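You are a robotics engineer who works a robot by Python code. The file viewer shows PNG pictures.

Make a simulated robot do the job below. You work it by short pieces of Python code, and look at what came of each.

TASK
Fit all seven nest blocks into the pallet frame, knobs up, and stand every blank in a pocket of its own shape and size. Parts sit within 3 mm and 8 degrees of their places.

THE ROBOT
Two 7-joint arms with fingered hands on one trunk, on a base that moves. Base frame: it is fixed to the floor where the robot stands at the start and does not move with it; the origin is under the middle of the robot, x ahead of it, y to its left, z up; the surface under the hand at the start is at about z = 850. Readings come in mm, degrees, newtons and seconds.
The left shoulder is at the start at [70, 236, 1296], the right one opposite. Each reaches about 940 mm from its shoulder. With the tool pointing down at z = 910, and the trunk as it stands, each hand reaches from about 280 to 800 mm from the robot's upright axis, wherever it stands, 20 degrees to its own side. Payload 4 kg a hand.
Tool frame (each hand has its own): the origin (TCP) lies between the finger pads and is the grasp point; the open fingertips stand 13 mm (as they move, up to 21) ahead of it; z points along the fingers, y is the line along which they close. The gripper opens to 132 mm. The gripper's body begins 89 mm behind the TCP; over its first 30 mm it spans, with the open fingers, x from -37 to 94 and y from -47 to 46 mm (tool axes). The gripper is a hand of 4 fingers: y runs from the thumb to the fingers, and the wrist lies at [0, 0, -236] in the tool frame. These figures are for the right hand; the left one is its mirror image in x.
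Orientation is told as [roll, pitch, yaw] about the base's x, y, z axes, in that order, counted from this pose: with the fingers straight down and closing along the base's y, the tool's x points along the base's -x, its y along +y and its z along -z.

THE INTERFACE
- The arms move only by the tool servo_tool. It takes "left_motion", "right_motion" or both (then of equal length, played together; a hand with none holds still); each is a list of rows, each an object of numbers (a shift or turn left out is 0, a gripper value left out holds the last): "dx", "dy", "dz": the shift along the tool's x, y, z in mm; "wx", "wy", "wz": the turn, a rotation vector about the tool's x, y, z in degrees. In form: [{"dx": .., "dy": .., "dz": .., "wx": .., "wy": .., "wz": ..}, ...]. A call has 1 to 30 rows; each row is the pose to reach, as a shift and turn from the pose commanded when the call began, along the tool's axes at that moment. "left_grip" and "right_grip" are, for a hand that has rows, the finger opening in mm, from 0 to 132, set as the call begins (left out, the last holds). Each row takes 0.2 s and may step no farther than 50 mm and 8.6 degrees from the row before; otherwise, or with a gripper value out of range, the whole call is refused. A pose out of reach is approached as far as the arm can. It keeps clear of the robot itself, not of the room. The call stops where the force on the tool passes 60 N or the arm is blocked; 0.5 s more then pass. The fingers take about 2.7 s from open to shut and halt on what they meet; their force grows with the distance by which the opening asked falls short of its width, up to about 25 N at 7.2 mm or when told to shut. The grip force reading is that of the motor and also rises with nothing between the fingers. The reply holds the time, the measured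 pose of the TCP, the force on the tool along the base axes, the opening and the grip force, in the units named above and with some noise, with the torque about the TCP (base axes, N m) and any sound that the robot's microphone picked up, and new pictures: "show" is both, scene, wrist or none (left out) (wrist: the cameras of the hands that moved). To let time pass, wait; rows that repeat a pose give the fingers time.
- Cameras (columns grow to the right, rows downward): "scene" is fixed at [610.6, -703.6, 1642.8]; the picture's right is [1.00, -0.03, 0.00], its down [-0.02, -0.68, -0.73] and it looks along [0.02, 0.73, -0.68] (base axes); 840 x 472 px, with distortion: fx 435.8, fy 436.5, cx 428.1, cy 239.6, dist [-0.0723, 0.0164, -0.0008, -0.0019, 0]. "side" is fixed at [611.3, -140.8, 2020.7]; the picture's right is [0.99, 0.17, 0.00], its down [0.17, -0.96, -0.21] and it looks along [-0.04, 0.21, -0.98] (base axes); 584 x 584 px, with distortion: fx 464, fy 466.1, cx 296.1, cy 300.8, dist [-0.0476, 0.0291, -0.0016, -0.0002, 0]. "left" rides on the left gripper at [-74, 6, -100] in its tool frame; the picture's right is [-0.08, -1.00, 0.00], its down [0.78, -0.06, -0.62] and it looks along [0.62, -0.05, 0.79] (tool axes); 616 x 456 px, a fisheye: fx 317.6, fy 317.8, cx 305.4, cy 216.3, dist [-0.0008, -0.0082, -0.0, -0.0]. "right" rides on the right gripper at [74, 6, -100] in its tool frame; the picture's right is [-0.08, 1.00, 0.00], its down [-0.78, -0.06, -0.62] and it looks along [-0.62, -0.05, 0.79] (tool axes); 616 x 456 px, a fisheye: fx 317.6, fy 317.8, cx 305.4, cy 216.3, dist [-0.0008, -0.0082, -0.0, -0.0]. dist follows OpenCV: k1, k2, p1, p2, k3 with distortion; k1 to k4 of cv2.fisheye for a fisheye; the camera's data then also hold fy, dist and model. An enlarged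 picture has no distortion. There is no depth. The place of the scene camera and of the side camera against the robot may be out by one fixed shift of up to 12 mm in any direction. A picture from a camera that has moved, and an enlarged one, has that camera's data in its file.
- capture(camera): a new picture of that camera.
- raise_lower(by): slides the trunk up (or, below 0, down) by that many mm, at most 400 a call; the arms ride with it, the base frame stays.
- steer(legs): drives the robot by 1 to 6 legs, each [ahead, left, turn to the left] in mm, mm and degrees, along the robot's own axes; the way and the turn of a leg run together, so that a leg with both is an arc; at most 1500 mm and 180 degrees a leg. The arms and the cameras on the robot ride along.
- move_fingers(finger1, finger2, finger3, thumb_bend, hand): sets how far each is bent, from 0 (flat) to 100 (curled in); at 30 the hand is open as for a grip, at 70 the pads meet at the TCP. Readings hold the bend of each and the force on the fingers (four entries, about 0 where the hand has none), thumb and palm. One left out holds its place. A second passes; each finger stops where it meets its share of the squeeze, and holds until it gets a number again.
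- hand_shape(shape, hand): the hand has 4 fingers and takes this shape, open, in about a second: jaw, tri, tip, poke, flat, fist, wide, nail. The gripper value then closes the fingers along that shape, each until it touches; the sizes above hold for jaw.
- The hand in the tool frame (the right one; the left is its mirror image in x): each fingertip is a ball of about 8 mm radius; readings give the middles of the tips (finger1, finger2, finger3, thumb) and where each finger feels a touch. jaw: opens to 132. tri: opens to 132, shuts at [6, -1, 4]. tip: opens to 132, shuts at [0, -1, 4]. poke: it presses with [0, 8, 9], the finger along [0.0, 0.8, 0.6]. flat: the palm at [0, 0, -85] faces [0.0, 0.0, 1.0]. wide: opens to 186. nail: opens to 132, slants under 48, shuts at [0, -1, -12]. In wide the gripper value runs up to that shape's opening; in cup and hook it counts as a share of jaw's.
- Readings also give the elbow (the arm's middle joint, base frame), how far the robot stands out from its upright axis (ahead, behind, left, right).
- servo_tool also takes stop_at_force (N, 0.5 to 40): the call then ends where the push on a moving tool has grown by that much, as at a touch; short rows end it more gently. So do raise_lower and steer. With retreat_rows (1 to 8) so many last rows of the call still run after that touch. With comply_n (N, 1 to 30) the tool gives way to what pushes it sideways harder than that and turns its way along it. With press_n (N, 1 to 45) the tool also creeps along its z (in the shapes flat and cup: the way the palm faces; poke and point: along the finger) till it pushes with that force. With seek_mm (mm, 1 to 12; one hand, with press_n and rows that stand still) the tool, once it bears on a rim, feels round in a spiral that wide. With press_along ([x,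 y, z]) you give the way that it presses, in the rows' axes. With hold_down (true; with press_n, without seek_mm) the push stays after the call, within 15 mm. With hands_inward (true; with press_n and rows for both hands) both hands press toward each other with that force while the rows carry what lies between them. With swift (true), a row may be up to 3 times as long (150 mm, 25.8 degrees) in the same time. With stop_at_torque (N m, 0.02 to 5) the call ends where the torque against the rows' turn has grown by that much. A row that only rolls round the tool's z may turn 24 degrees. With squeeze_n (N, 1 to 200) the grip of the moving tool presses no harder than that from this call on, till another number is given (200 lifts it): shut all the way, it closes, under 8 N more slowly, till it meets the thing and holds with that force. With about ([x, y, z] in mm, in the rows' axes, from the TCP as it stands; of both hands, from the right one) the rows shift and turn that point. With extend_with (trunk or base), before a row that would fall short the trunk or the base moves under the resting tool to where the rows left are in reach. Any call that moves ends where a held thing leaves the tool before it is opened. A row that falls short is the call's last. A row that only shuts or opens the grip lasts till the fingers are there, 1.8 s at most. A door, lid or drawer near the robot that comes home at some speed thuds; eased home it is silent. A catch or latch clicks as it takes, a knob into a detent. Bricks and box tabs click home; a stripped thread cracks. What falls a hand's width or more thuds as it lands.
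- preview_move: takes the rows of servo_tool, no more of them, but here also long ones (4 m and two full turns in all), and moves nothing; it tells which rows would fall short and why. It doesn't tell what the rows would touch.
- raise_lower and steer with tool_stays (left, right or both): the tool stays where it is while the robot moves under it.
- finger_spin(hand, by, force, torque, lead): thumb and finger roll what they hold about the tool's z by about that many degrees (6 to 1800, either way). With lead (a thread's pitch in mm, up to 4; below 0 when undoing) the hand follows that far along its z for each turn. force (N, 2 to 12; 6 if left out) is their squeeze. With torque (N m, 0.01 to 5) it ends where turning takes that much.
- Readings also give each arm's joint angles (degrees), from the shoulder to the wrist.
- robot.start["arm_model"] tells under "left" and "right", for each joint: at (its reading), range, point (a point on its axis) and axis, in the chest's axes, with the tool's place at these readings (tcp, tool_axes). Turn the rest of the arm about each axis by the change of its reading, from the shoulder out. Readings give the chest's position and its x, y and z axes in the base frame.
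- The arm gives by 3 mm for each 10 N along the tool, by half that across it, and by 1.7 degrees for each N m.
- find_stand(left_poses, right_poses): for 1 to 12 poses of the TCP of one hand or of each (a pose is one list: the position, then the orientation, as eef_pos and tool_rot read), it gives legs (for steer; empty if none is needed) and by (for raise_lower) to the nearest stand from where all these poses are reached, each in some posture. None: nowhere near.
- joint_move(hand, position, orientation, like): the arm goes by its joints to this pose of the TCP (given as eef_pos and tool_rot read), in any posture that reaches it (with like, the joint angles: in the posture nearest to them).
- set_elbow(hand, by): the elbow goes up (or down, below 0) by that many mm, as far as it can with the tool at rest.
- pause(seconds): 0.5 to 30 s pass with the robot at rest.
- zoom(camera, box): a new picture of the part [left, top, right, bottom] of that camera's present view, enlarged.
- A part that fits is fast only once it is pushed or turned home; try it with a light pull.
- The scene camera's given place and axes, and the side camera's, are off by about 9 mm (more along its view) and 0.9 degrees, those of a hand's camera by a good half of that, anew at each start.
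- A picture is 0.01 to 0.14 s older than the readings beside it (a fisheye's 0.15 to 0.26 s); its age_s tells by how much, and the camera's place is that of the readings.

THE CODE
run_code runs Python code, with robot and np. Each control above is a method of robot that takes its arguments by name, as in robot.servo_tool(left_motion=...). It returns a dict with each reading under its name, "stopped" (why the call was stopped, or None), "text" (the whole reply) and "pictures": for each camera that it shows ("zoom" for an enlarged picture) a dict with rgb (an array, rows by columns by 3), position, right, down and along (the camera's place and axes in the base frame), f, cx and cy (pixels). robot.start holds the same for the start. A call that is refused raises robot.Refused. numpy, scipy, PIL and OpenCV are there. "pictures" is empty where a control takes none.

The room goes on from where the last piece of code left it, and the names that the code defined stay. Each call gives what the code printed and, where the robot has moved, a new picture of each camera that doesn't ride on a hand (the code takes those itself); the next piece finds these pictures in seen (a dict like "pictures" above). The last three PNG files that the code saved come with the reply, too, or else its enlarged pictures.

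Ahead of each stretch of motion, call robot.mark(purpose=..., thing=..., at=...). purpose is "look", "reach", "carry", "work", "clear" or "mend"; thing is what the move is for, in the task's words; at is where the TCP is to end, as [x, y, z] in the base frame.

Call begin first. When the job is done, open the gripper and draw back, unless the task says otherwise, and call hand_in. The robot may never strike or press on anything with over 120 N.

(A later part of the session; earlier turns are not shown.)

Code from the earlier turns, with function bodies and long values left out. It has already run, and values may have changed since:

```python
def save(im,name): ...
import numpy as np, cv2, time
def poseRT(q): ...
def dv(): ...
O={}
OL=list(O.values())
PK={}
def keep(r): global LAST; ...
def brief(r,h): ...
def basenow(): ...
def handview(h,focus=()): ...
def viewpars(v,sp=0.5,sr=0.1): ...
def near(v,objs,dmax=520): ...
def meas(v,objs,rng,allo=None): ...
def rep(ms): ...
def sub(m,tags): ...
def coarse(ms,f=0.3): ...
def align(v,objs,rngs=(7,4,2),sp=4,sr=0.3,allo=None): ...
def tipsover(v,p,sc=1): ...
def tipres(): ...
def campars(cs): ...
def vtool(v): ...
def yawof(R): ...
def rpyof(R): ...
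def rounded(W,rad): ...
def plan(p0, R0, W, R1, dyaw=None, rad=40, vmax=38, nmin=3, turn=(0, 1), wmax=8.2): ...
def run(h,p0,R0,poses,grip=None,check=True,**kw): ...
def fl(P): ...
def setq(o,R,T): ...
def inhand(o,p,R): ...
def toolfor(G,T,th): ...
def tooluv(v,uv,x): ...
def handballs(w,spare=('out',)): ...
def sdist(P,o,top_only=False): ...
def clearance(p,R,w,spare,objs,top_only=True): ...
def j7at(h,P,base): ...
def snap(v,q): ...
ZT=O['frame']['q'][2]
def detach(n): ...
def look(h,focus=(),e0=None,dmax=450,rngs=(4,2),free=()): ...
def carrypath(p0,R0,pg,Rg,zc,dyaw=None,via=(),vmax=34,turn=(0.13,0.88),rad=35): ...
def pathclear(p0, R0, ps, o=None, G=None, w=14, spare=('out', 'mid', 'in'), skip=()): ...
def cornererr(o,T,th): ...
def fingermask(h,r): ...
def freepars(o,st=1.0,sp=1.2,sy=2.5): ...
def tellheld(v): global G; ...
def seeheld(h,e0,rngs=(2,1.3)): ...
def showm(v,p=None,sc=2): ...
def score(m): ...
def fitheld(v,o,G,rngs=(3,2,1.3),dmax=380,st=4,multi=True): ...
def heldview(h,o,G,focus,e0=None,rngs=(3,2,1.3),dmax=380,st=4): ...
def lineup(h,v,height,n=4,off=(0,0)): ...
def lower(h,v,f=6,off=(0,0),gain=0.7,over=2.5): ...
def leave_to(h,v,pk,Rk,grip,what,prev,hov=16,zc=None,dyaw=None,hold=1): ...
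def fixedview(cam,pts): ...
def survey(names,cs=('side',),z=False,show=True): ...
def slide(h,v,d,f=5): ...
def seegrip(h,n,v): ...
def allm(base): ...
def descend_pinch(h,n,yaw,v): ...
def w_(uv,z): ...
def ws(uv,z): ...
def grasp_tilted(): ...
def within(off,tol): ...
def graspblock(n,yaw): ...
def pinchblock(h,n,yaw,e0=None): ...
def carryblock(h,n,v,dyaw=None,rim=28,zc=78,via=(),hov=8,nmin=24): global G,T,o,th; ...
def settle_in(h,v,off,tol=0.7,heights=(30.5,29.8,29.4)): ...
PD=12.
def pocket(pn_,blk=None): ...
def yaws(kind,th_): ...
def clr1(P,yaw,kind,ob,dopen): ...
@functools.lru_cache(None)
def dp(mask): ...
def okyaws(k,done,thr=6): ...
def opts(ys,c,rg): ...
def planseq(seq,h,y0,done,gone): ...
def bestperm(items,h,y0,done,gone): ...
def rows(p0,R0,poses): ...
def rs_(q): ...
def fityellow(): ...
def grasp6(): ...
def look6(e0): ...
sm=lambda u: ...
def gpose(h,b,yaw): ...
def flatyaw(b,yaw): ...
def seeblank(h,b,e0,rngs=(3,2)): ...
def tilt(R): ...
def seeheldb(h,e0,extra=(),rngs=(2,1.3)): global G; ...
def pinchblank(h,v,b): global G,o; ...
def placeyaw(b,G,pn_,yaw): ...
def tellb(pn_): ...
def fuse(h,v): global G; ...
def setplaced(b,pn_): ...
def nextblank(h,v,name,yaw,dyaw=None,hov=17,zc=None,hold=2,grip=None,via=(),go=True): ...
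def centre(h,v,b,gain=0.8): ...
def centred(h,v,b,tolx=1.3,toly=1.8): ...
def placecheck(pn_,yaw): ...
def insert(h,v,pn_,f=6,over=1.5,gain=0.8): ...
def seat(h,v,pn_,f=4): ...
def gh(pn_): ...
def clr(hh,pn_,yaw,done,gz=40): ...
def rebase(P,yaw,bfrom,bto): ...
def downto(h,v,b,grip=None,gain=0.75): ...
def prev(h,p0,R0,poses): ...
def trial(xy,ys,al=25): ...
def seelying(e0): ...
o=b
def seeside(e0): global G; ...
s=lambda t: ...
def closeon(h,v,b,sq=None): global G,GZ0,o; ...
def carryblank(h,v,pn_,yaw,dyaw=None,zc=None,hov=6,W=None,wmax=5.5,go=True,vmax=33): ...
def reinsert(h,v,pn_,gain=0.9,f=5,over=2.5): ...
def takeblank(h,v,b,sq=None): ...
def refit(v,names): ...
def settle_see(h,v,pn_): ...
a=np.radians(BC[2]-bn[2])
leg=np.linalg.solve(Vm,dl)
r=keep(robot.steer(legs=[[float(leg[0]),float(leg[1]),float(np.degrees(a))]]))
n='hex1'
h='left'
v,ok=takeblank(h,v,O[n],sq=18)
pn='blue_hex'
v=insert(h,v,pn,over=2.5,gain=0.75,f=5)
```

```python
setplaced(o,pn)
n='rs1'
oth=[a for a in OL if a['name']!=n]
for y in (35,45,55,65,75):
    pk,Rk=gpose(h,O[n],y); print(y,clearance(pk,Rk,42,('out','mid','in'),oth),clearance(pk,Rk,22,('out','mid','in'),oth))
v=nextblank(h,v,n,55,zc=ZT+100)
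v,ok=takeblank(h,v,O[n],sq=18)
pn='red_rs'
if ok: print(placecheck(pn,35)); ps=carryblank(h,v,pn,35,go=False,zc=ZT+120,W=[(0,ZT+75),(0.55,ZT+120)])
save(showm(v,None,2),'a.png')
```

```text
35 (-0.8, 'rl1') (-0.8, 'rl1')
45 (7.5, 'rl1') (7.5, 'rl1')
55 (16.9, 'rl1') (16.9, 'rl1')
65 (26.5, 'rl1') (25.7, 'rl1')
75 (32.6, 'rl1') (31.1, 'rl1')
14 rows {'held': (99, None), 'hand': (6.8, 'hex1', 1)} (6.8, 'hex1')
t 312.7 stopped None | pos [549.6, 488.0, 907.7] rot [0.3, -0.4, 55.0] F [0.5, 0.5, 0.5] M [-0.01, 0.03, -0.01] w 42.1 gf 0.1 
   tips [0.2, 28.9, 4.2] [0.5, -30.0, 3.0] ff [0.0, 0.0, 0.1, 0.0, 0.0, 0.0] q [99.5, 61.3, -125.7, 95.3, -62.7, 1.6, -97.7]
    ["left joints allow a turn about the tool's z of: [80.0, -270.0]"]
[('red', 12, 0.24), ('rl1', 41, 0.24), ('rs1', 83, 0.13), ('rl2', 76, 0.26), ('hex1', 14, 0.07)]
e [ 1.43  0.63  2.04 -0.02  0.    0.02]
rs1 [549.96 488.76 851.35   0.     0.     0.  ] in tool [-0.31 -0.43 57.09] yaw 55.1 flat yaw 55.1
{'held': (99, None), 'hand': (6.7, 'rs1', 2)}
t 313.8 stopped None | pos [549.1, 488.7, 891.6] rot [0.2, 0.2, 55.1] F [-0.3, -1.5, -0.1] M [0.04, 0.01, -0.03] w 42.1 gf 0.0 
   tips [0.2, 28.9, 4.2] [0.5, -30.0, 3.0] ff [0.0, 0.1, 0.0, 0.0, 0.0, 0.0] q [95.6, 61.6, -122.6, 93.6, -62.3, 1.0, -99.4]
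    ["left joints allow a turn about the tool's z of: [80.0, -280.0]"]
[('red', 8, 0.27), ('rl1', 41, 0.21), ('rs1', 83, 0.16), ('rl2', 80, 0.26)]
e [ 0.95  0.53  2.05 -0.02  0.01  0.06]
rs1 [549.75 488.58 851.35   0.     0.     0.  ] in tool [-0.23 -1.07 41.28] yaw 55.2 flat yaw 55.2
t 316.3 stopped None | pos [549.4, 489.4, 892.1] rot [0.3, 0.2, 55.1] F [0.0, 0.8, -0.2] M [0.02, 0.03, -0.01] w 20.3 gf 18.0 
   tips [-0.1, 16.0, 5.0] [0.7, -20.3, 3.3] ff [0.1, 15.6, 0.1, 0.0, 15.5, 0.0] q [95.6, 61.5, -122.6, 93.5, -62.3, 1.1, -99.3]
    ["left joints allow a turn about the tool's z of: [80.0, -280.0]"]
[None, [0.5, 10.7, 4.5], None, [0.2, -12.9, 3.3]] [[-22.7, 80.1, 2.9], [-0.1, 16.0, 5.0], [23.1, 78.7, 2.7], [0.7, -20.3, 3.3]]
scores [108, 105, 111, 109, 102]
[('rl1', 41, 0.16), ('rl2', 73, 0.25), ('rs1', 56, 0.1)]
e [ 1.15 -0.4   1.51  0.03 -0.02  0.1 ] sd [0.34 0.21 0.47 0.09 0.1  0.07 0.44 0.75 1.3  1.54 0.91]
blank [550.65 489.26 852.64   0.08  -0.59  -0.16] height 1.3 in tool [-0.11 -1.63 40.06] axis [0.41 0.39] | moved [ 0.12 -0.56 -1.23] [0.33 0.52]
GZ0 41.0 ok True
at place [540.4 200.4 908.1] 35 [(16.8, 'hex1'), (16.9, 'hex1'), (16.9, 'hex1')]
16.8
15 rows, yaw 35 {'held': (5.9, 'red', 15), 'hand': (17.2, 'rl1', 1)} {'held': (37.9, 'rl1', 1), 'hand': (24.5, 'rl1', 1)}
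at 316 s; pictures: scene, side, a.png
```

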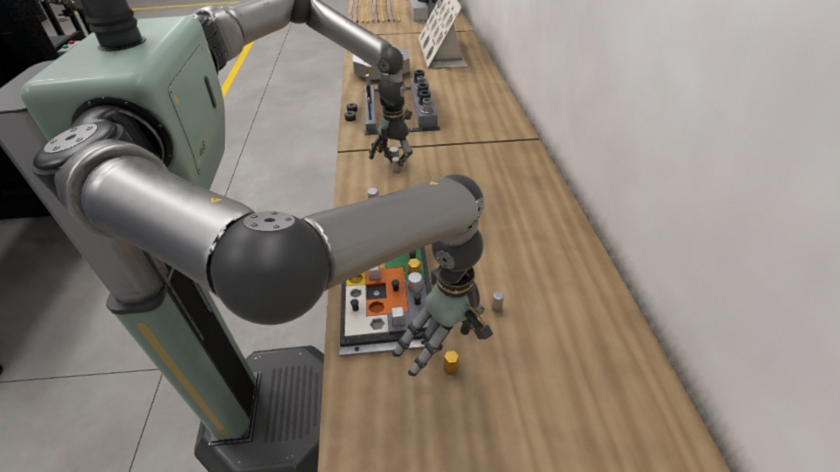

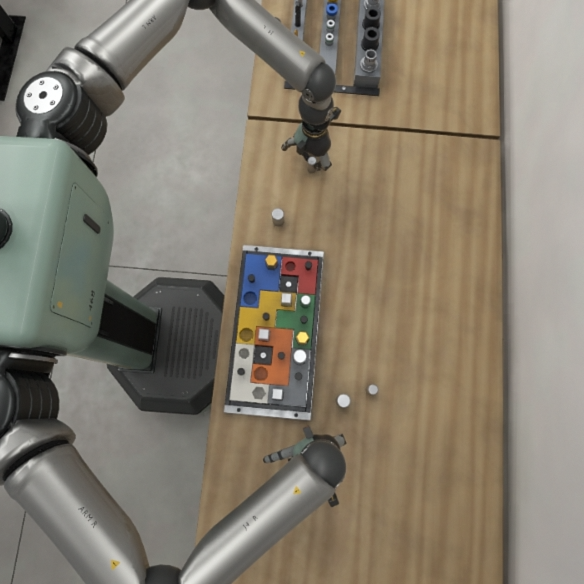

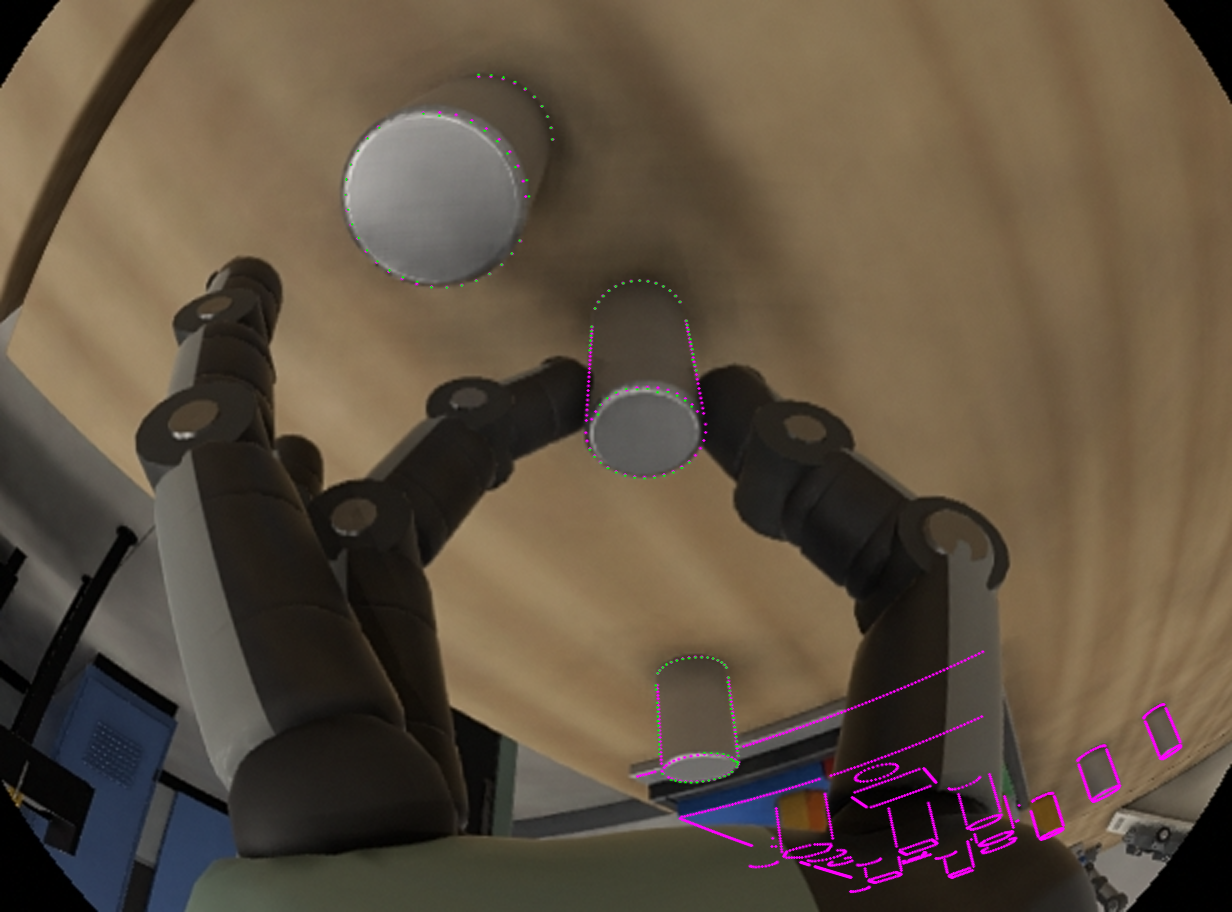

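```python
def hoverfix(h,v,pn_,ez):
    if abs(v['e'][2]-ez)>1.2: return settle_see(h,v,pn_)
    refit(v,[PK[pn_]['block']]); tellb(pn_); return v
def hangs_ok(pn_):
    d,dth=tellb(pn_); return np.linalg.norm(d[:2])<3.5 and np.abs(tilt(poseRT(o['q'])[0])).max()<4 and abs(dth)<4 and d[2]>PD+1
v=carryblank(h,v,pn,35,zc=ZT+118,W=[(0,ZT+75),(0.55,ZT+118)],vmax=31)
v=hoverfix(h,v,pn,1.6)
save(showm(v,v['pics'][-1],1),'a.png')
if hangs_ok(pn): v=insert(h,v,pn,over=2.5,gain=0.75,f=5)
save(showm(v,v['pics'][-1],1),'b.png')
```

```text
16 rows, yaw 35 {'held': (5.9, 'red', 16), 'hand': (17.1, 'rl1', 1)} {'held': (33.7, 'hex1', 10), 'hand': (23.3, 'rl1', 1)}
t 320.6 stopped None | pos [539.8, 199.1, 926.0] rot [-0.2, 0.1, 35.0] F [-0.1, 0.0, -1.9] M [-0.01, -0.03, -0.01] w 20.3 gf 17.9 
   tips [-0.4, 14.5, 5.4] [0.7, -20.3, 3.3] ff [0.0, 15.6, 0.1, 0.0, 15.5, 0.0] q [93.2, 32.3, -113.2, 111.8, -68.7, -5.4, -73.0]
    ["left joints allow a turn about the tool's z of: [110.0, -250.0]"]
scores [128, 130, 131, 129, 128]
[('yellow', 63, 0.16), ('blue', 98, 0.13), ('green', 65, 0.11), ('red', 136, 0.18), ('gray', 44, 0.3), ('frame', 70, 0.05), ('rl2', 77, 0.17), ('hex1', 23, 0.27), ('rl3', 31, 0.22), ('hex2', 55, 0.11), ('rs3', 57, 0.56), ('rs1', 55, 0.07)]
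e [ 1.64 -0.64  0.45 -0.06  0.09 -0.09] sd [0.17 0.14 0.16 0.04 0.05 0.03 0.51 0.54 1.11 1.2  1.21]
blank [540.51 198.56 885.88  -0.12  -1.29 -20.29] height 34.5 in tool [-0.44 -1.78 40.12] axis [1.1  0.49] | moved [-0.72 -0.11 -0.67] [0.69 0.1 ]
to pocket: dx dy [-0.94 -0.51] above floor 17.8 lean [-1.29  0.12] turn 0
red refit [-0.19 -0.12 -0.04] [(136, 0.04)]
to pocket: dx dy [-0.75 -0.42] above floor 17.8 lean [-1.29  0.12] turn 0
to pocket: dx dy [-0.75 -0.42] above floor 17.8 lean [-1.29  0.12] turn 0
to pocket: dx dy [-0.8  -0.47] above floor 17.7 lean [-1.29  0.12] turn 0
t 322.6 stopped stopped in row 6 (left hand): the force on the tool changed by as much as was asked; the commanded pose now lies on the row's line, as far along as the tool got | pos [539.4, 197.9, 907.7] rot [-0.1, 0.2, 34.9] F [-0.1, 0.4, -0.4] M [0.01, 0.02, 0.03] w 20.3 gf 17.7 
   tips [-0.4, 14.5, 5.4] [0.7, -20.3, 3.3] ff [0.0, 15.8, 0.0, 0.0, 16.1, 0.1] q [92.7, 31.5, -115.4, 110.6, -66.3, -6.2, -73.6]
    ["left joints allow a turn about the tool's z of: [110.0, -250.0]", "stopped in row 6 (left hand): the force on the tool changed by as much as was asked; the commanded pose now lies on the row's line, as far along as the tool got"]
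scores [87, 89, 85, 80, 85]
[('yellow', 60, 0.15), ('orange', 8, 0.51), ('blue', 90, 0.13), ('green', 65, 0.08), ('red', 109, 0.34), ('gray', 21, 0.37), ('frame', 62, 0.04), ('rl2', 76, 0.14), ('hex1', 37, 0.14), ('rl3', 26, 0.29), ('hex2', 46, 0.22), ('rs3', 56, 0.52), ('rs1', 32, 0.04)]
e [ 1.53  0.79 -0.09 -0.08  0.06 -0.08] sd [0.17 0.14 0.16 0.04 0.05 0.03 1.04 1.58 1.51 1.95 1.76]
blank [540.71 198.71 867.12   1.17  -1.7  -20.4 ] height 15.8 in tool [-0.8  -1.47 40.26] axis [ 2.2  -0.26] | moved [-0.78  0.35 -0.67] [ 1.1  -0.75]
to pocket: dx dy [-0.51 -0.23] above floor -0.8 lean [-1.7  -1.17] turn 0
at 323 s; pictures: scene, side, a.png, b.png
```

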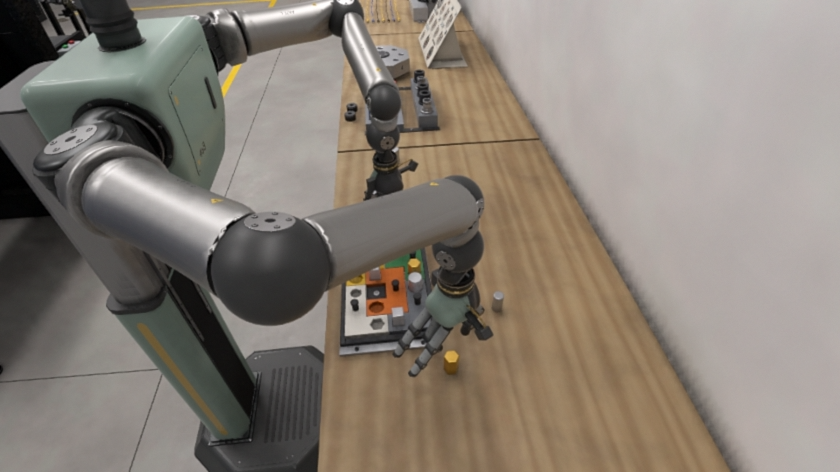

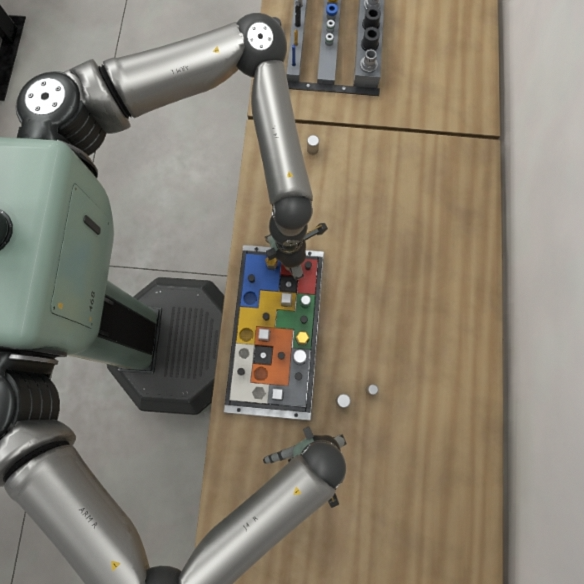

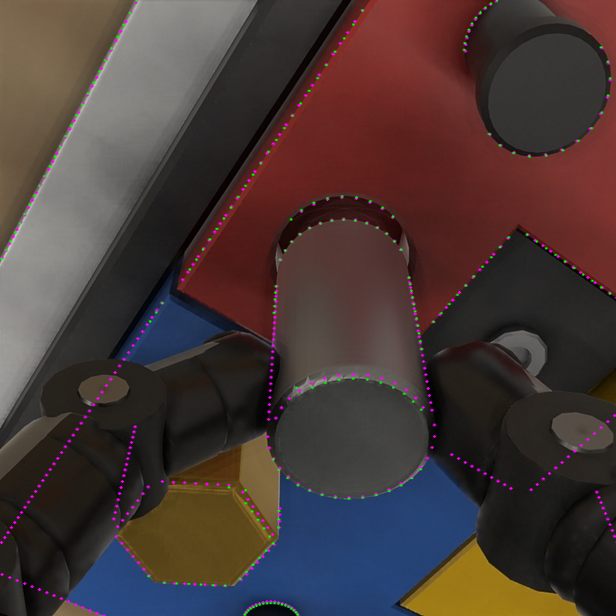

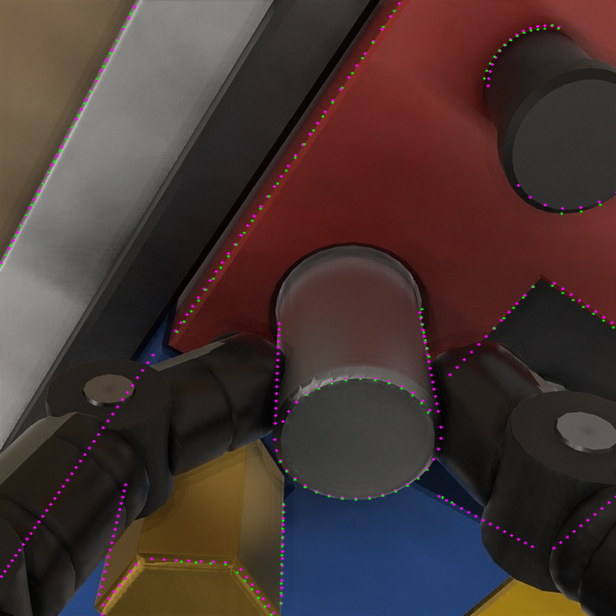

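```python
setplaced(o,pn)
n='rl2'
v=nextblank(h,v,n,35,zc=ZT+104)
v,ok=takeblank(h,v,O[n],sq=20)
pn='yellow_rl'
if ok:
    for y in (25,35,45,55): placecheck(pn,y)
    ps=carryblank(h,v,pn,35,go=False,zc=ZT+122)
save(showm(v,None,2),'a.png')
```

```text
9 rows {'held': (99, None), 'hand': (9.5, 'rl2', 7)} (11.0, 'rs1')
t 326.4 stopped None | pos [487.3, 325.1, 908.3] rot [0.4, 0.0, 34.9] F [-0.6, 0.8, -0.4] M [0.0, -0.03, 0.02] w 49.9 gf 0.0 
   tips [0.6, 32.6, 5.5] [-0.4, -34.6, 3.3] ff [0.1, 0.0, 0.1, 0.0, 0.0, 0.1] q [94.7, 53.7, -119.8, 119.6, -66.0, -10.1, -87.9]
    ["left joints allow a turn about the tool's z of: [90.0, -260.0]"]
[('yellow', 8, 0.47), ('orange', 49, 0.3), ('blue', 51, 0.06), ('red', 105, 0.21), ('frame', 67, 0.17), ('rs1', 41, 0.52), ('rl2', 82, 0.14), ('sq1', 31, 0.12), ('sq2', 34, 0.16), ('rl3', 9, 0.19), ('hex2', 11, 0.42), ('rs3', 23, 0.7)]
e [ 1.57 -0.62  2.5  -0.04  0.04 -0.11]
rl2 [486.9  324.68 851.35   0.     0.     0.  ] in tool [ 1.09 -1.67 58.57] yaw 34.9 flat yaw 34.9
{'held': (99, None), 'hand': (6.5, 'rl2', 2)}
t 328.0 stopped None | pos [486.2, 324.8, 891.6] rot [0.2, -0.3, 34.9] F [-0.1, -0.5, 0.2] M [-0.01, -0.01, -0.02] w 49.9 gf 0.0 
   tips [0.6, 32.6, 5.5] [-0.4, -34.6, 3.3] ff [0.0, 0.1, 0.0, 0.0, 0.1, 0.1] q [92.4, 53.3, -120.3, 118.5, -64.0, -12.3, -88.8]
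    ["left joints allow a turn about the tool's z of: [80.0, -260.0]"]
[('yellow', 13, 0.37), ('orange', 37, 0.37), ('blue', 49, 0.12), ('red', 80, 0.15), ('frame', 64, 0.13), ('rs1', 50, 0.36), ('rl2', 84, 0.13), ('sq1', 28, 0.39), ('sq2', 41, 0.22)]
e [ 1.71 -0.42  1.85 -0.06  0.12 -0.05]
rl2 [487.14 324.63 851.35   0.     0.     0.  ] in tool [ 0.03 -0.31 40.99] yaw 34.8 flat yaw 34.8
t 329.9 stopped None | pos [486.2, 325.0, 891.2] rot [0.2, -0.2, 34.9] F [0.6, -0.9, -0.4] M [0.01, -0.01, 0.0] w 27.6 gf 20.1 
   tips [-0.3, 21.4, 5.1] [0.2, -22.6, 3.3] ff [0.0, 17.7, 0.0, 0.0, 18.1, 0.0] q [92.3, 53.3, -120.4, 118.5, -63.9, -12.3, -88.9]
    ["left joints allow a turn about the tool's z of: [80.0, -260.0]"]
[None, [-0.9, 16.4, 6.1], None, [0.0, -15.4, 2.5]] [[-23.1, 93.0, -3.8], [-0.3, 21.4, 5.1], [22.8, 92.2, -4.0], [0.2, -22.6, 3.3]]
scores [120, 125, 121, 130, 124]
[('yellow', 14, 0.39), ('blue', 48, 0.23), ('red', 82, 0.15), ('frame', 62, 0.09), ('rs1', 58, 0.29), ('sq1', 27, 0.52), ('rl2', 62, 0.08)]
e [ 1.87 -0.36  1.94 -0.03  0.15 -0.01] sd [0.36 0.28 0.36 0.09 0.07 0.08 0.49 0.57 0.9  1.07 1.18]
blank [487.88 325.38 853.04  -0.54   0.85   0.04] height 1.7 in tool [-0.85 -0.32 39.  ] axis [-1.2   0.06] | moved [-0.88 -0.02 -1.99] [-0.99 -0.01]
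GZ0 40.3 ok True
at place [462.7   8.2 907.4] 25 [(18.4, 'sq2'), (20.0, 'sq2'), (21.0, 'sq2')]
at place [462.7   8.1 907.4] 35 [(13.5, 'sq2'), (14.7, 'sq2'), (15.5, 'sq2')]
at place [462.6   8.  907.4] 45 [(8.3, 'sq2'), (9.2, 'sq2'), (9.7, 'sq2')]
at place [462.6   7.9 907.4] 55 [(3.3, 'sq2'), (3.2, 'sq2'), (3.8, 'sq2')]
18 rows, yaw 35 {'held': (5.7, 'yellow', 18), 'hand': (15.9, 'sq2', 18)} {'held': (19.2, 'hex1', 7), 'hand': (46.9, 'hex1', 6)}
at 330 s; pictures: scene, side, a.png
```

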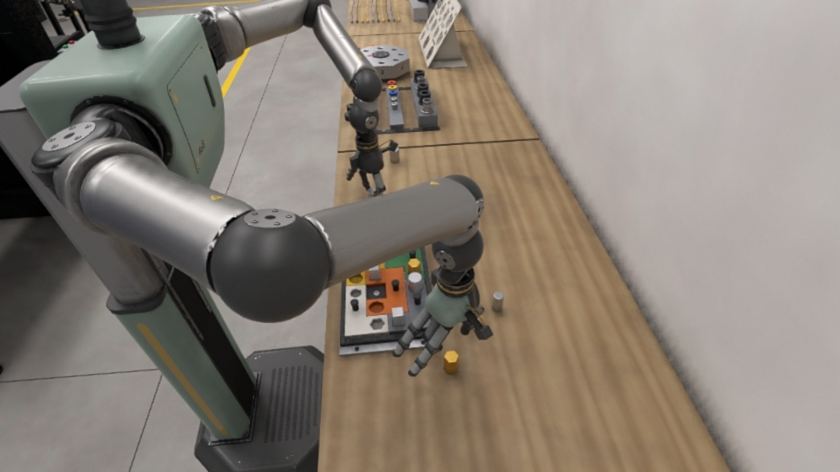

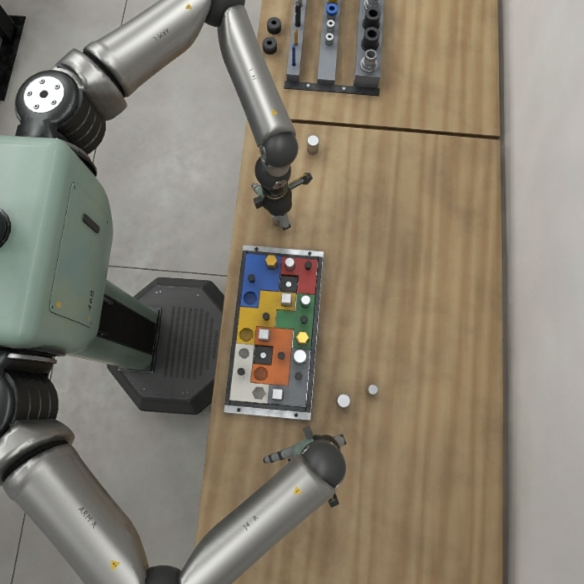

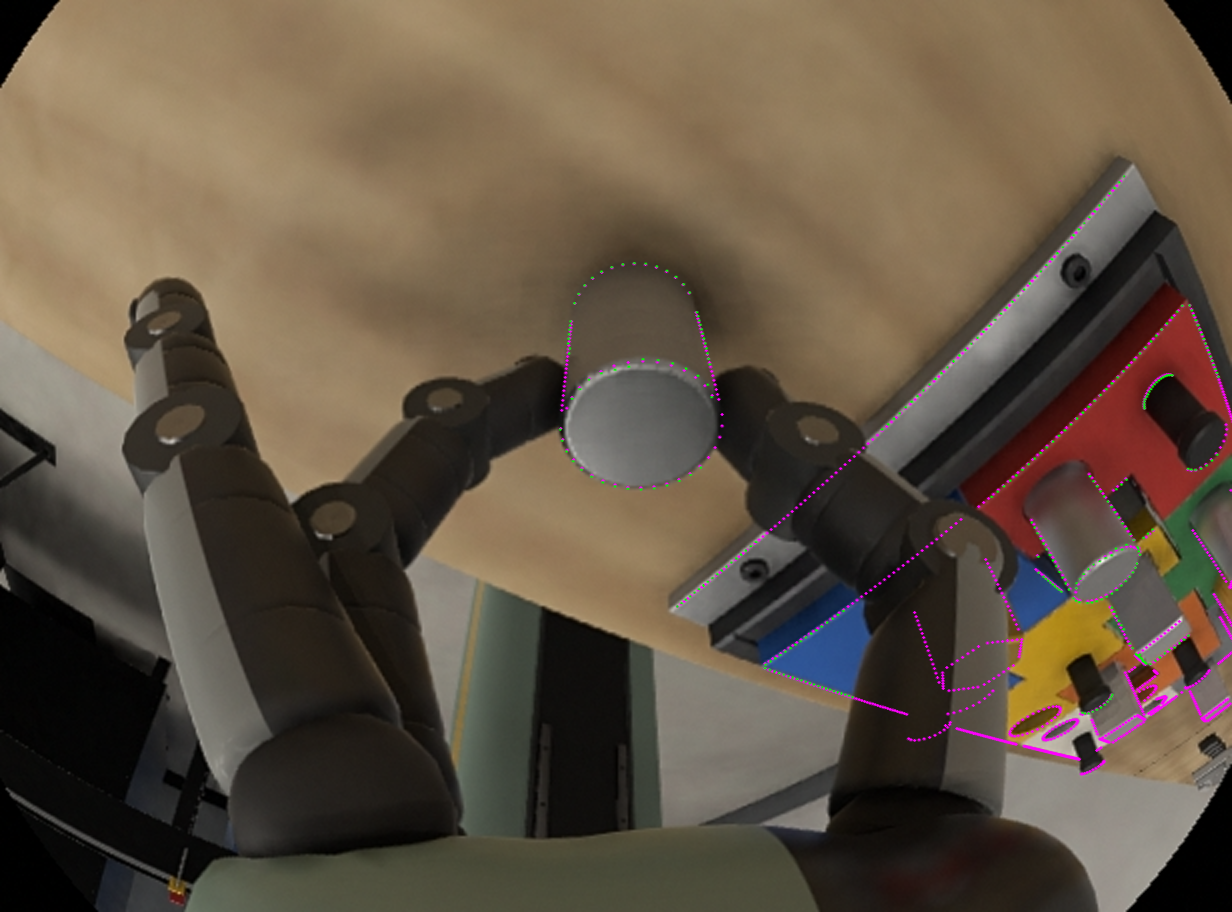

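```python
v=carryblank(h,v,pn,35,zc=ZT+120,vmax=31)
v=hoverfix(h,v,pn,1.3)
save(showm(v,v['pics'][-1],1),'a.png')
if hangs_ok(pn): v=insert(h,v,pn,over=2.5,gain=0.75,f=5)
save(showm(v,v['pics'][-1],1),'b.png')
```

```text
19 rows, yaw 35 {'held': (5.7, 'yellow', 19), 'hand': (15.9, 'sq2', 19)} {'held': (17.2, 'hex1', 8), 'hand': (44.9, 'hex1', 6)}
t 334.2 stopped None | pos [461.7, 8.4, 925.2] rot [-0.1, 0.1, 35.0] F [0.0, -0.9, -3.1] M [0.01, -0.01, 0.02] w 27.4 gf 20.0 
   tips [-0.3, 21.4, 5.1] [0.2, -22.6, 3.3] ff [0.1, 17.5, 0.1, 0.1, 17.4, 0.1] q [93.5, 1.2, -112.1, 111.2, -68.0, -4.8, -42.4]
    ["left joints allow a turn about the tool's z of: [140.0, -220.0]"]
scores [145, 139, 144, 137, 126]
[('white', 80, 0.21), ('yellow', 44, 0.2), ('orange', 82, 0.26), ('blue', 98, 0.07), ('gray', 37, 0.14), ('sq2', 60, 0.23), ('rl3', 27, 0.13), ('sq3', 50, 0.27), ('rl2', 60, 0.1)]
e [ 0.36  0.37  0.45  0.05  0.17 -0.02] sd [0.21 0.18 0.17 0.05 0.07 0.04 0.47 0.45 0.82 1.14 1.19]
blank [462.4    9.48 885.55  -0.36  -0.3    0.16] height 34.2 in tool [-1.33 -0.3  39.71] axis [0.07 0.32] | moved [-1.02  0.07 -0.32] [1.28 0.26]
to pocket: dx dy [-0.9   1.34] above floor 17.7 lean [-0.3   0.36] turn 0
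yellow refit [0.15 0.37 0.08] [(46, 0.03)]
to pocket: dx dy [-1.12  1.03] above floor 17.7 lean [-0.3   0.36] turn 0
to pocket: dx dy [-1.12  1.03] above floor 17.7 lean [-0.3   0.36] turn 0
to pocket: dx dy [-1.16  1.  ] above floor 17.6 lean [-0.3   0.36] turn 0
t 336.5 stopped None | pos [463.5, 7.6, 908.3] rot [-0.1, 0.1, 35.0] F [0.5, -1.9, -0.1] M [-0.03, 0.0, 0.02] w 27.4 gf 20.4 
   tips [-0.3, 21.4, 5.1] [0.2, -22.6, 3.3] ff [0.0, 17.3, 0.0, 0.1, 18.5, 0.0] q [91.7, 0.7, -113.7, 109.4, -66.9, -6.4, -43.8]
    ["left joints allow a turn about the tool's z of: [140.0, -220.0]"]
scores [95, 96, 88, 103, 99]
[('white', 68, 0.31), ('yellow', 34, 0.05), ('orange', 82, 0.2), ('blue', 84, 0.09), ('gray', 24, 0.09), ('sq2', 40, 0.31), ('rl3', 16, 0.09), ('sq3', 32, 0.38), ('rl2', 38, 0.03)]
e [ 0.07  0.07  0.96  0.    0.06 -0.04] sd [0.23 0.16 0.18 0.05 0.08 0.04 0.76 0.85 0.86 1.54 1.53]
blank [462.94   8.15 869.05  -1.99   1.09   0.22] height 17.7 in tool [-0.94 -0.4  38.82] axis [-2.01  0.75] | moved [ 0.1  -0.07 -1.45] [-2.08  0.43]
to pocket: dx dy [-0.87 -0.54] above floor 0.5 lean [1.09 1.99] turn 0
at 336 s; pictures: scene, side, a.png, b.png
```

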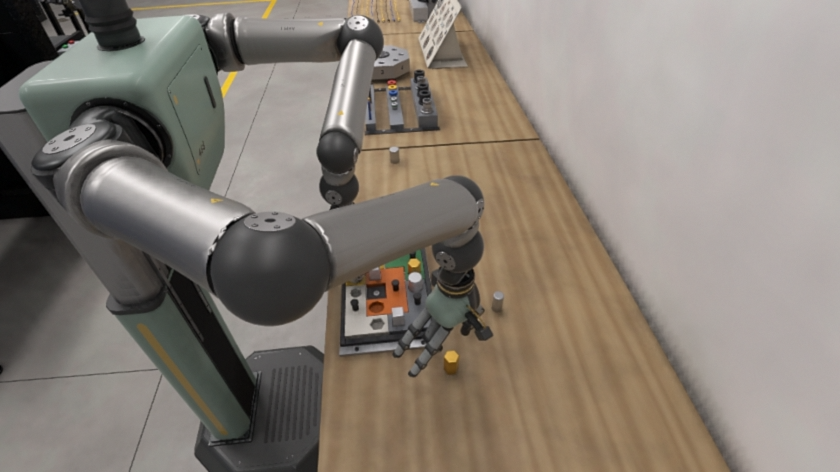

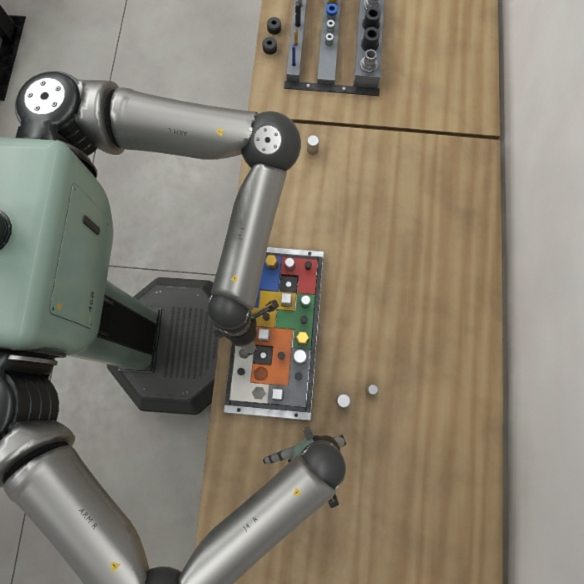

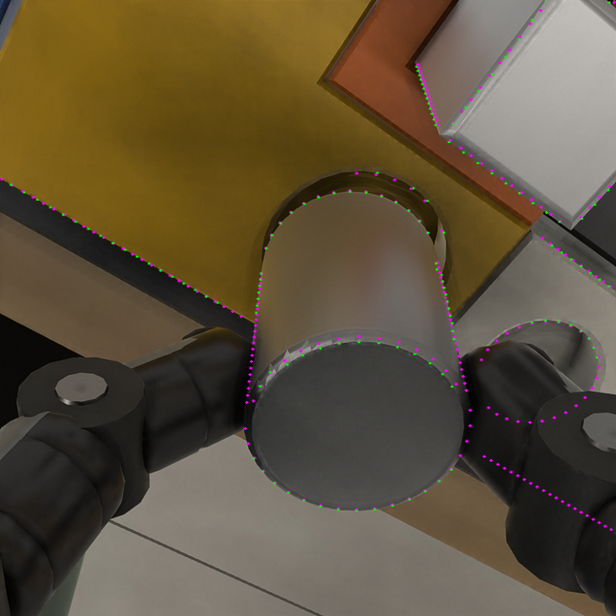

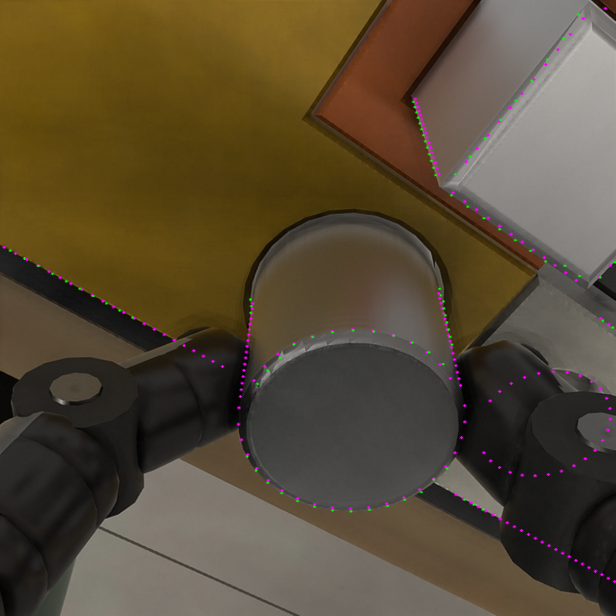

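```python
setplaced(o,pn)
n='rl1'
v=nextblank(h,v,n,42,zc=ZT+106)
v,ok=takeblank(h,v,O[n],sq=20)
pn='blue_rl'
if ok:
    for y in (25,35,45,55,65): placecheck(pn,y)
    ps=carryblank(h,v,pn,45,go=False,zc=ZT+120,W=[(0,ZT+72),(0.55,ZT+120)])
save(showm(v,None,2),'a.png')
```

```text
22 rows {'held': (99, None), 'hand': (8.2, 'rl2', 1)} (8.2, 'rl2')
t 342.8 stopped None | pos [542.2, 548.9, 910.8] rot [0.2, 0.2, 41.9] F [0.3, 0.1, -0.1] M [0.02, 0.0, -0.02] w 49.6 gf 0.0 
   tips [0.4, 32.2, 5.3] [-0.1, -34.2, 3.3] ff [0.0, 0.0, 0.0, 0.1, 0.0, 0.1] q [98.6, 65.8, -123.2, 88.2, -64.9, 4.2, -121.7]
    ["left joints allow a turn about the tool's z of: [50.0, -300.0]"]
[('rl1', 81, 0.08)]
e [ 0.97  0.97 -1.08  0.01 -0.01  0.  ]
rl1 [543.17 547.28 851.35   0.     0.     0.  ] in tool [-0.14 -2.72 57.8 ] yaw 41.9 flat yaw 41.9
{'held': (99, None), 'hand': (6.2, 'rl1', 2)}
t 343.7 stopped None | pos [543.9, 546.9, 893.3] rot [0.0, -0.2, 41.9] F [-0.6, 0.3, -0.3] M [-0.01, 0.02, 0.01] w 49.6 gf 0.1 
   tips [0.4, 32.2, 5.3] [-0.1, -34.2, 3.3] ff [0.0, 0.1, 0.1, 0.0, 0.0, 0.0] q [96.0, 65.0, -123.3, 87.2, -62.1, 3.7, -121.6]
    ["left joints allow a turn about the tool's z of: [50.0, -300.0]"]
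[('red', 8, 0.41), ('rl1', 81, 0.07)]
e [ 0.17 -0.8   1.64 -0.03  0.    0.  ]
rl1 [543.11 547.54 851.35   0.     0.     0.  ] in tool [-0.8   0.81 43.  ] yaw 42.0 flat yaw 42.0
t 344.3 stopped None | pos [542.7, 549.7, 891.0] rot [0.0, -0.2, 41.9] F [0.0, -0.1, -0.4] M [0.03, 0.01, 0.03] w 49.6 gf 0.1 
   tips [0.4, 32.2, 5.3] [-0.1, -34.2, 3.3] ff [0.0, 0.0, 0.0, 0.0, 0.1, 0.0] q [95.8, 65.2, -123.4, 87.0, -61.9, 3.7, -121.9]
    ["left joints allow a turn about the tool's z of: [50.0, -300.0]"]
[('rl1', 82, 0.06)]
e [ 0.38 -1.32 -0.06 -0.01  0.    0.01]
rl1 [542.92 548.1  851.35   0.     0.     0.  ] in tool [-0.71 -1.54 38.99] yaw 41.9 flat yaw 41.9
t 345.8 stopped None | pos [542.7, 549.7, 890.6] rot [0.0, -0.2, 41.9] F [-0.6, 1.0, -0.3] M [-0.04, 0.04, -0.03] w 28.8 gf 20.0 
   tips [-0.1, 19.8, 4.1] [-0.5, -24.3, 3.4] ff [0.1, 14.4, 0.0, 0.1, 14.5, 0.0] q [95.8, 65.2, -123.4, 87.0, -61.8, 3.6, -121.9]
    ["left joints allow a turn about the tool's z of: [50.0, -300.0]"]
[None, [0.5, 14.0, 3.9], None, [0.6, -18.7, 2.0]] [[-23.5, 98.6, -7.7], [-0.1, 19.8, 4.1], [22.5, 98.9, -8.9], [-0.5, -24.3, 3.4]]
scores [122, 121, 122, 122, 116]
[('rl1', 59, 0.04)]
e [ 0.54 -0.44 -0.07 -0.   -0.    0.  ] sd [1.57 1.58 1.61 0.1  0.1  0.1  1.59 1.61 1.67 1.31 1.1 ]
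blank [542.98 548.63 851.12  -0.62   0.31  -0.02] height -0.2 in tool [-0.43 -1.66 38.74] axis [-0.85  0.08] | moved [ 0.28 -0.12 -0.25] [-0.63  0.27]
GZ0 39.2 ok True
at place [454.8 101.9 906.4] 25 [(3.2, 'blue'), (0.6, 'blue'), (-0.3, 'blue')]
at place [454.5 101.7 906.4] 35 [(7.6, 'blue'), (6.2, 'blue'), (6.0, 'blue')]
at place [454.3 101.5 906.4] 45 [(12.7, 'blue'), (12.3, 'blue'), (10.5, 'yellow')]
at place [454.2 101.3 906.4] 55 [(17.8, 'blue'), (13.0, 'yellow'), (10.6, 'yellow')]
at place [454.1 101.  906.4] 65 [(20.1, 'yellow'), (15.1, 'yellow'), (13.0, 'yellow')]
22 rows, yaw 45 {'held': (5.8, 'blue', 22), 'hand': (19.6, 'blue', 22)} {'held': (18.2, 'hex1', 13), 'hand': (44.9, 'hex1', 12)}
at 346 s; pictures: scene, side, a.png
```

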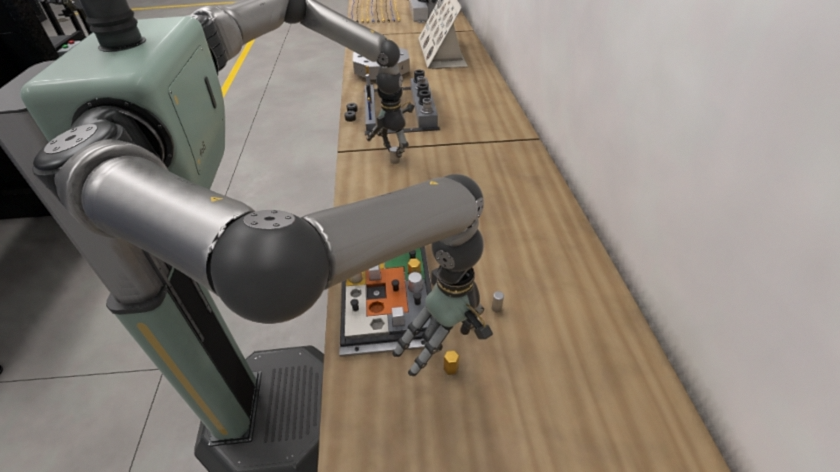

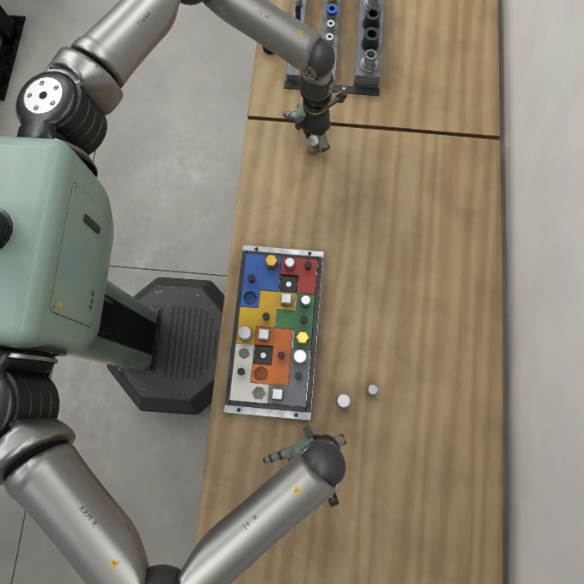

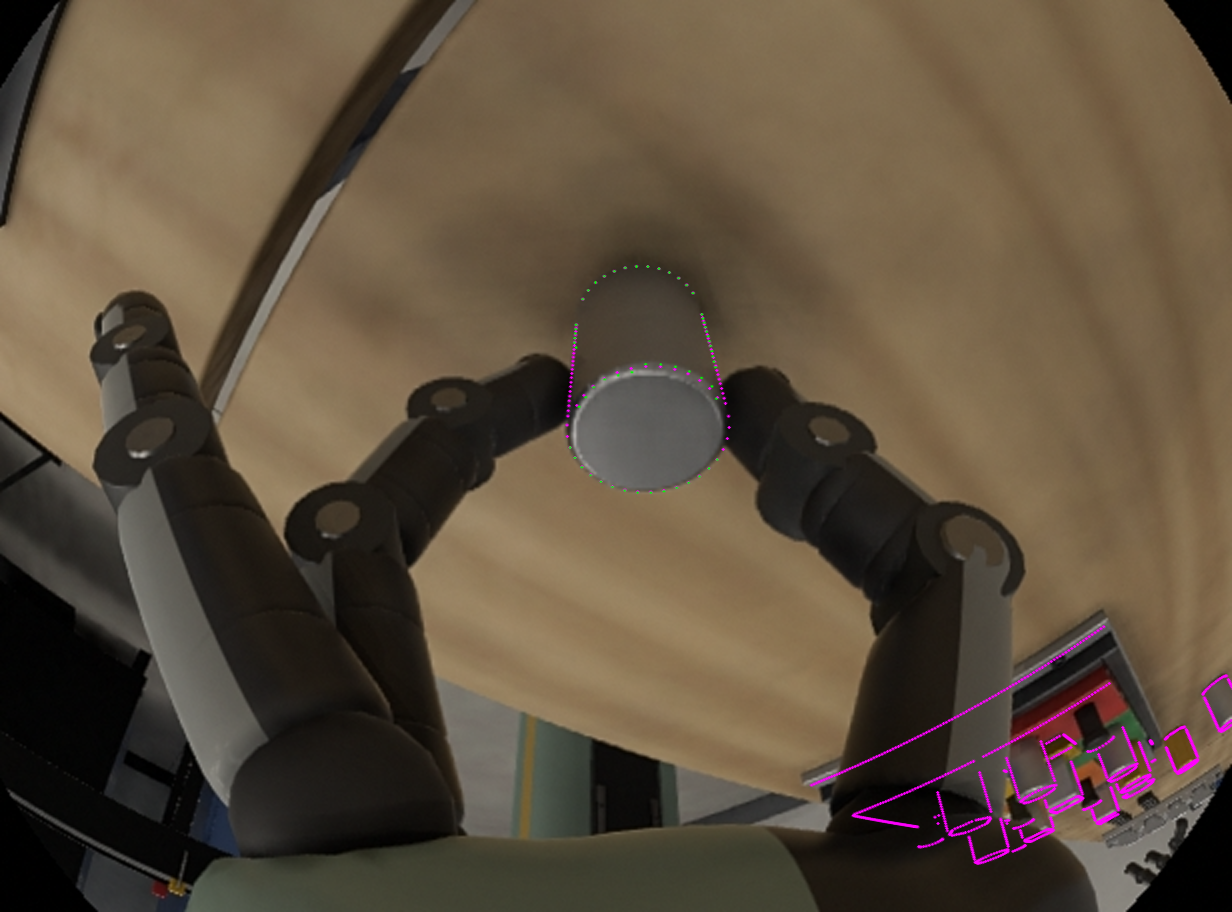

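```python
r=keep(robot.pause(seconds=0.6)); brief(r,h); print(r['left_touch'],r['left_fingertips'])
v=seeheldb(h,v['e']); fuse(h,v)
save(showm(v,v['pics'][-1],1),'b.png')
```

```text
t 346.4 stopped None | pos [542.7, 549.6, 890.6] rot [0.0, -0.2, 41.9] F [-0.7, 0.0, -0.6] M [-0.01, -0.01, -0.01] w 28.3 gf 20.0 
   tips [-0.1, 19.8, 4.1] [-0.5, -24.3, 3.4] ff [0.0, 17.2, 0.1, 0.0, 17.0, 0.0] q [95.8, 65.2, -123.4, 87.0, -61.8, 3.6, -121.9]
[None, [-0.1, 14.2, 4.1], None, [0.3, -17.4, 3.1]] [[-22.7, 88.5, -1.9], [-0.1, 19.8, 4.1], [23.3, 87.2, -2.2], [-0.5, -24.3, 3.4]]
scores [125, 118, 124, 122, 117]
[('rl1', 59, 0.05)]
e [-0.08 -0.02 -0.41  0.   -0.   -0.  ] sd [1.57 1.58 1.6  0.1  0.1  0.1  1.59 1.61 1.66 1.32 1.09]
blank [542.46 548.88 851.47  -0.53   0.36  -0.03] height 0.1 in tool [-0.44 -1.79 38.03] axis [-0.84 -0.02] | moved [-0.19 -0.11 -1.05] [ 0.01 -0.1 ]
at 346 s; pictures: scene, side, b.png
```

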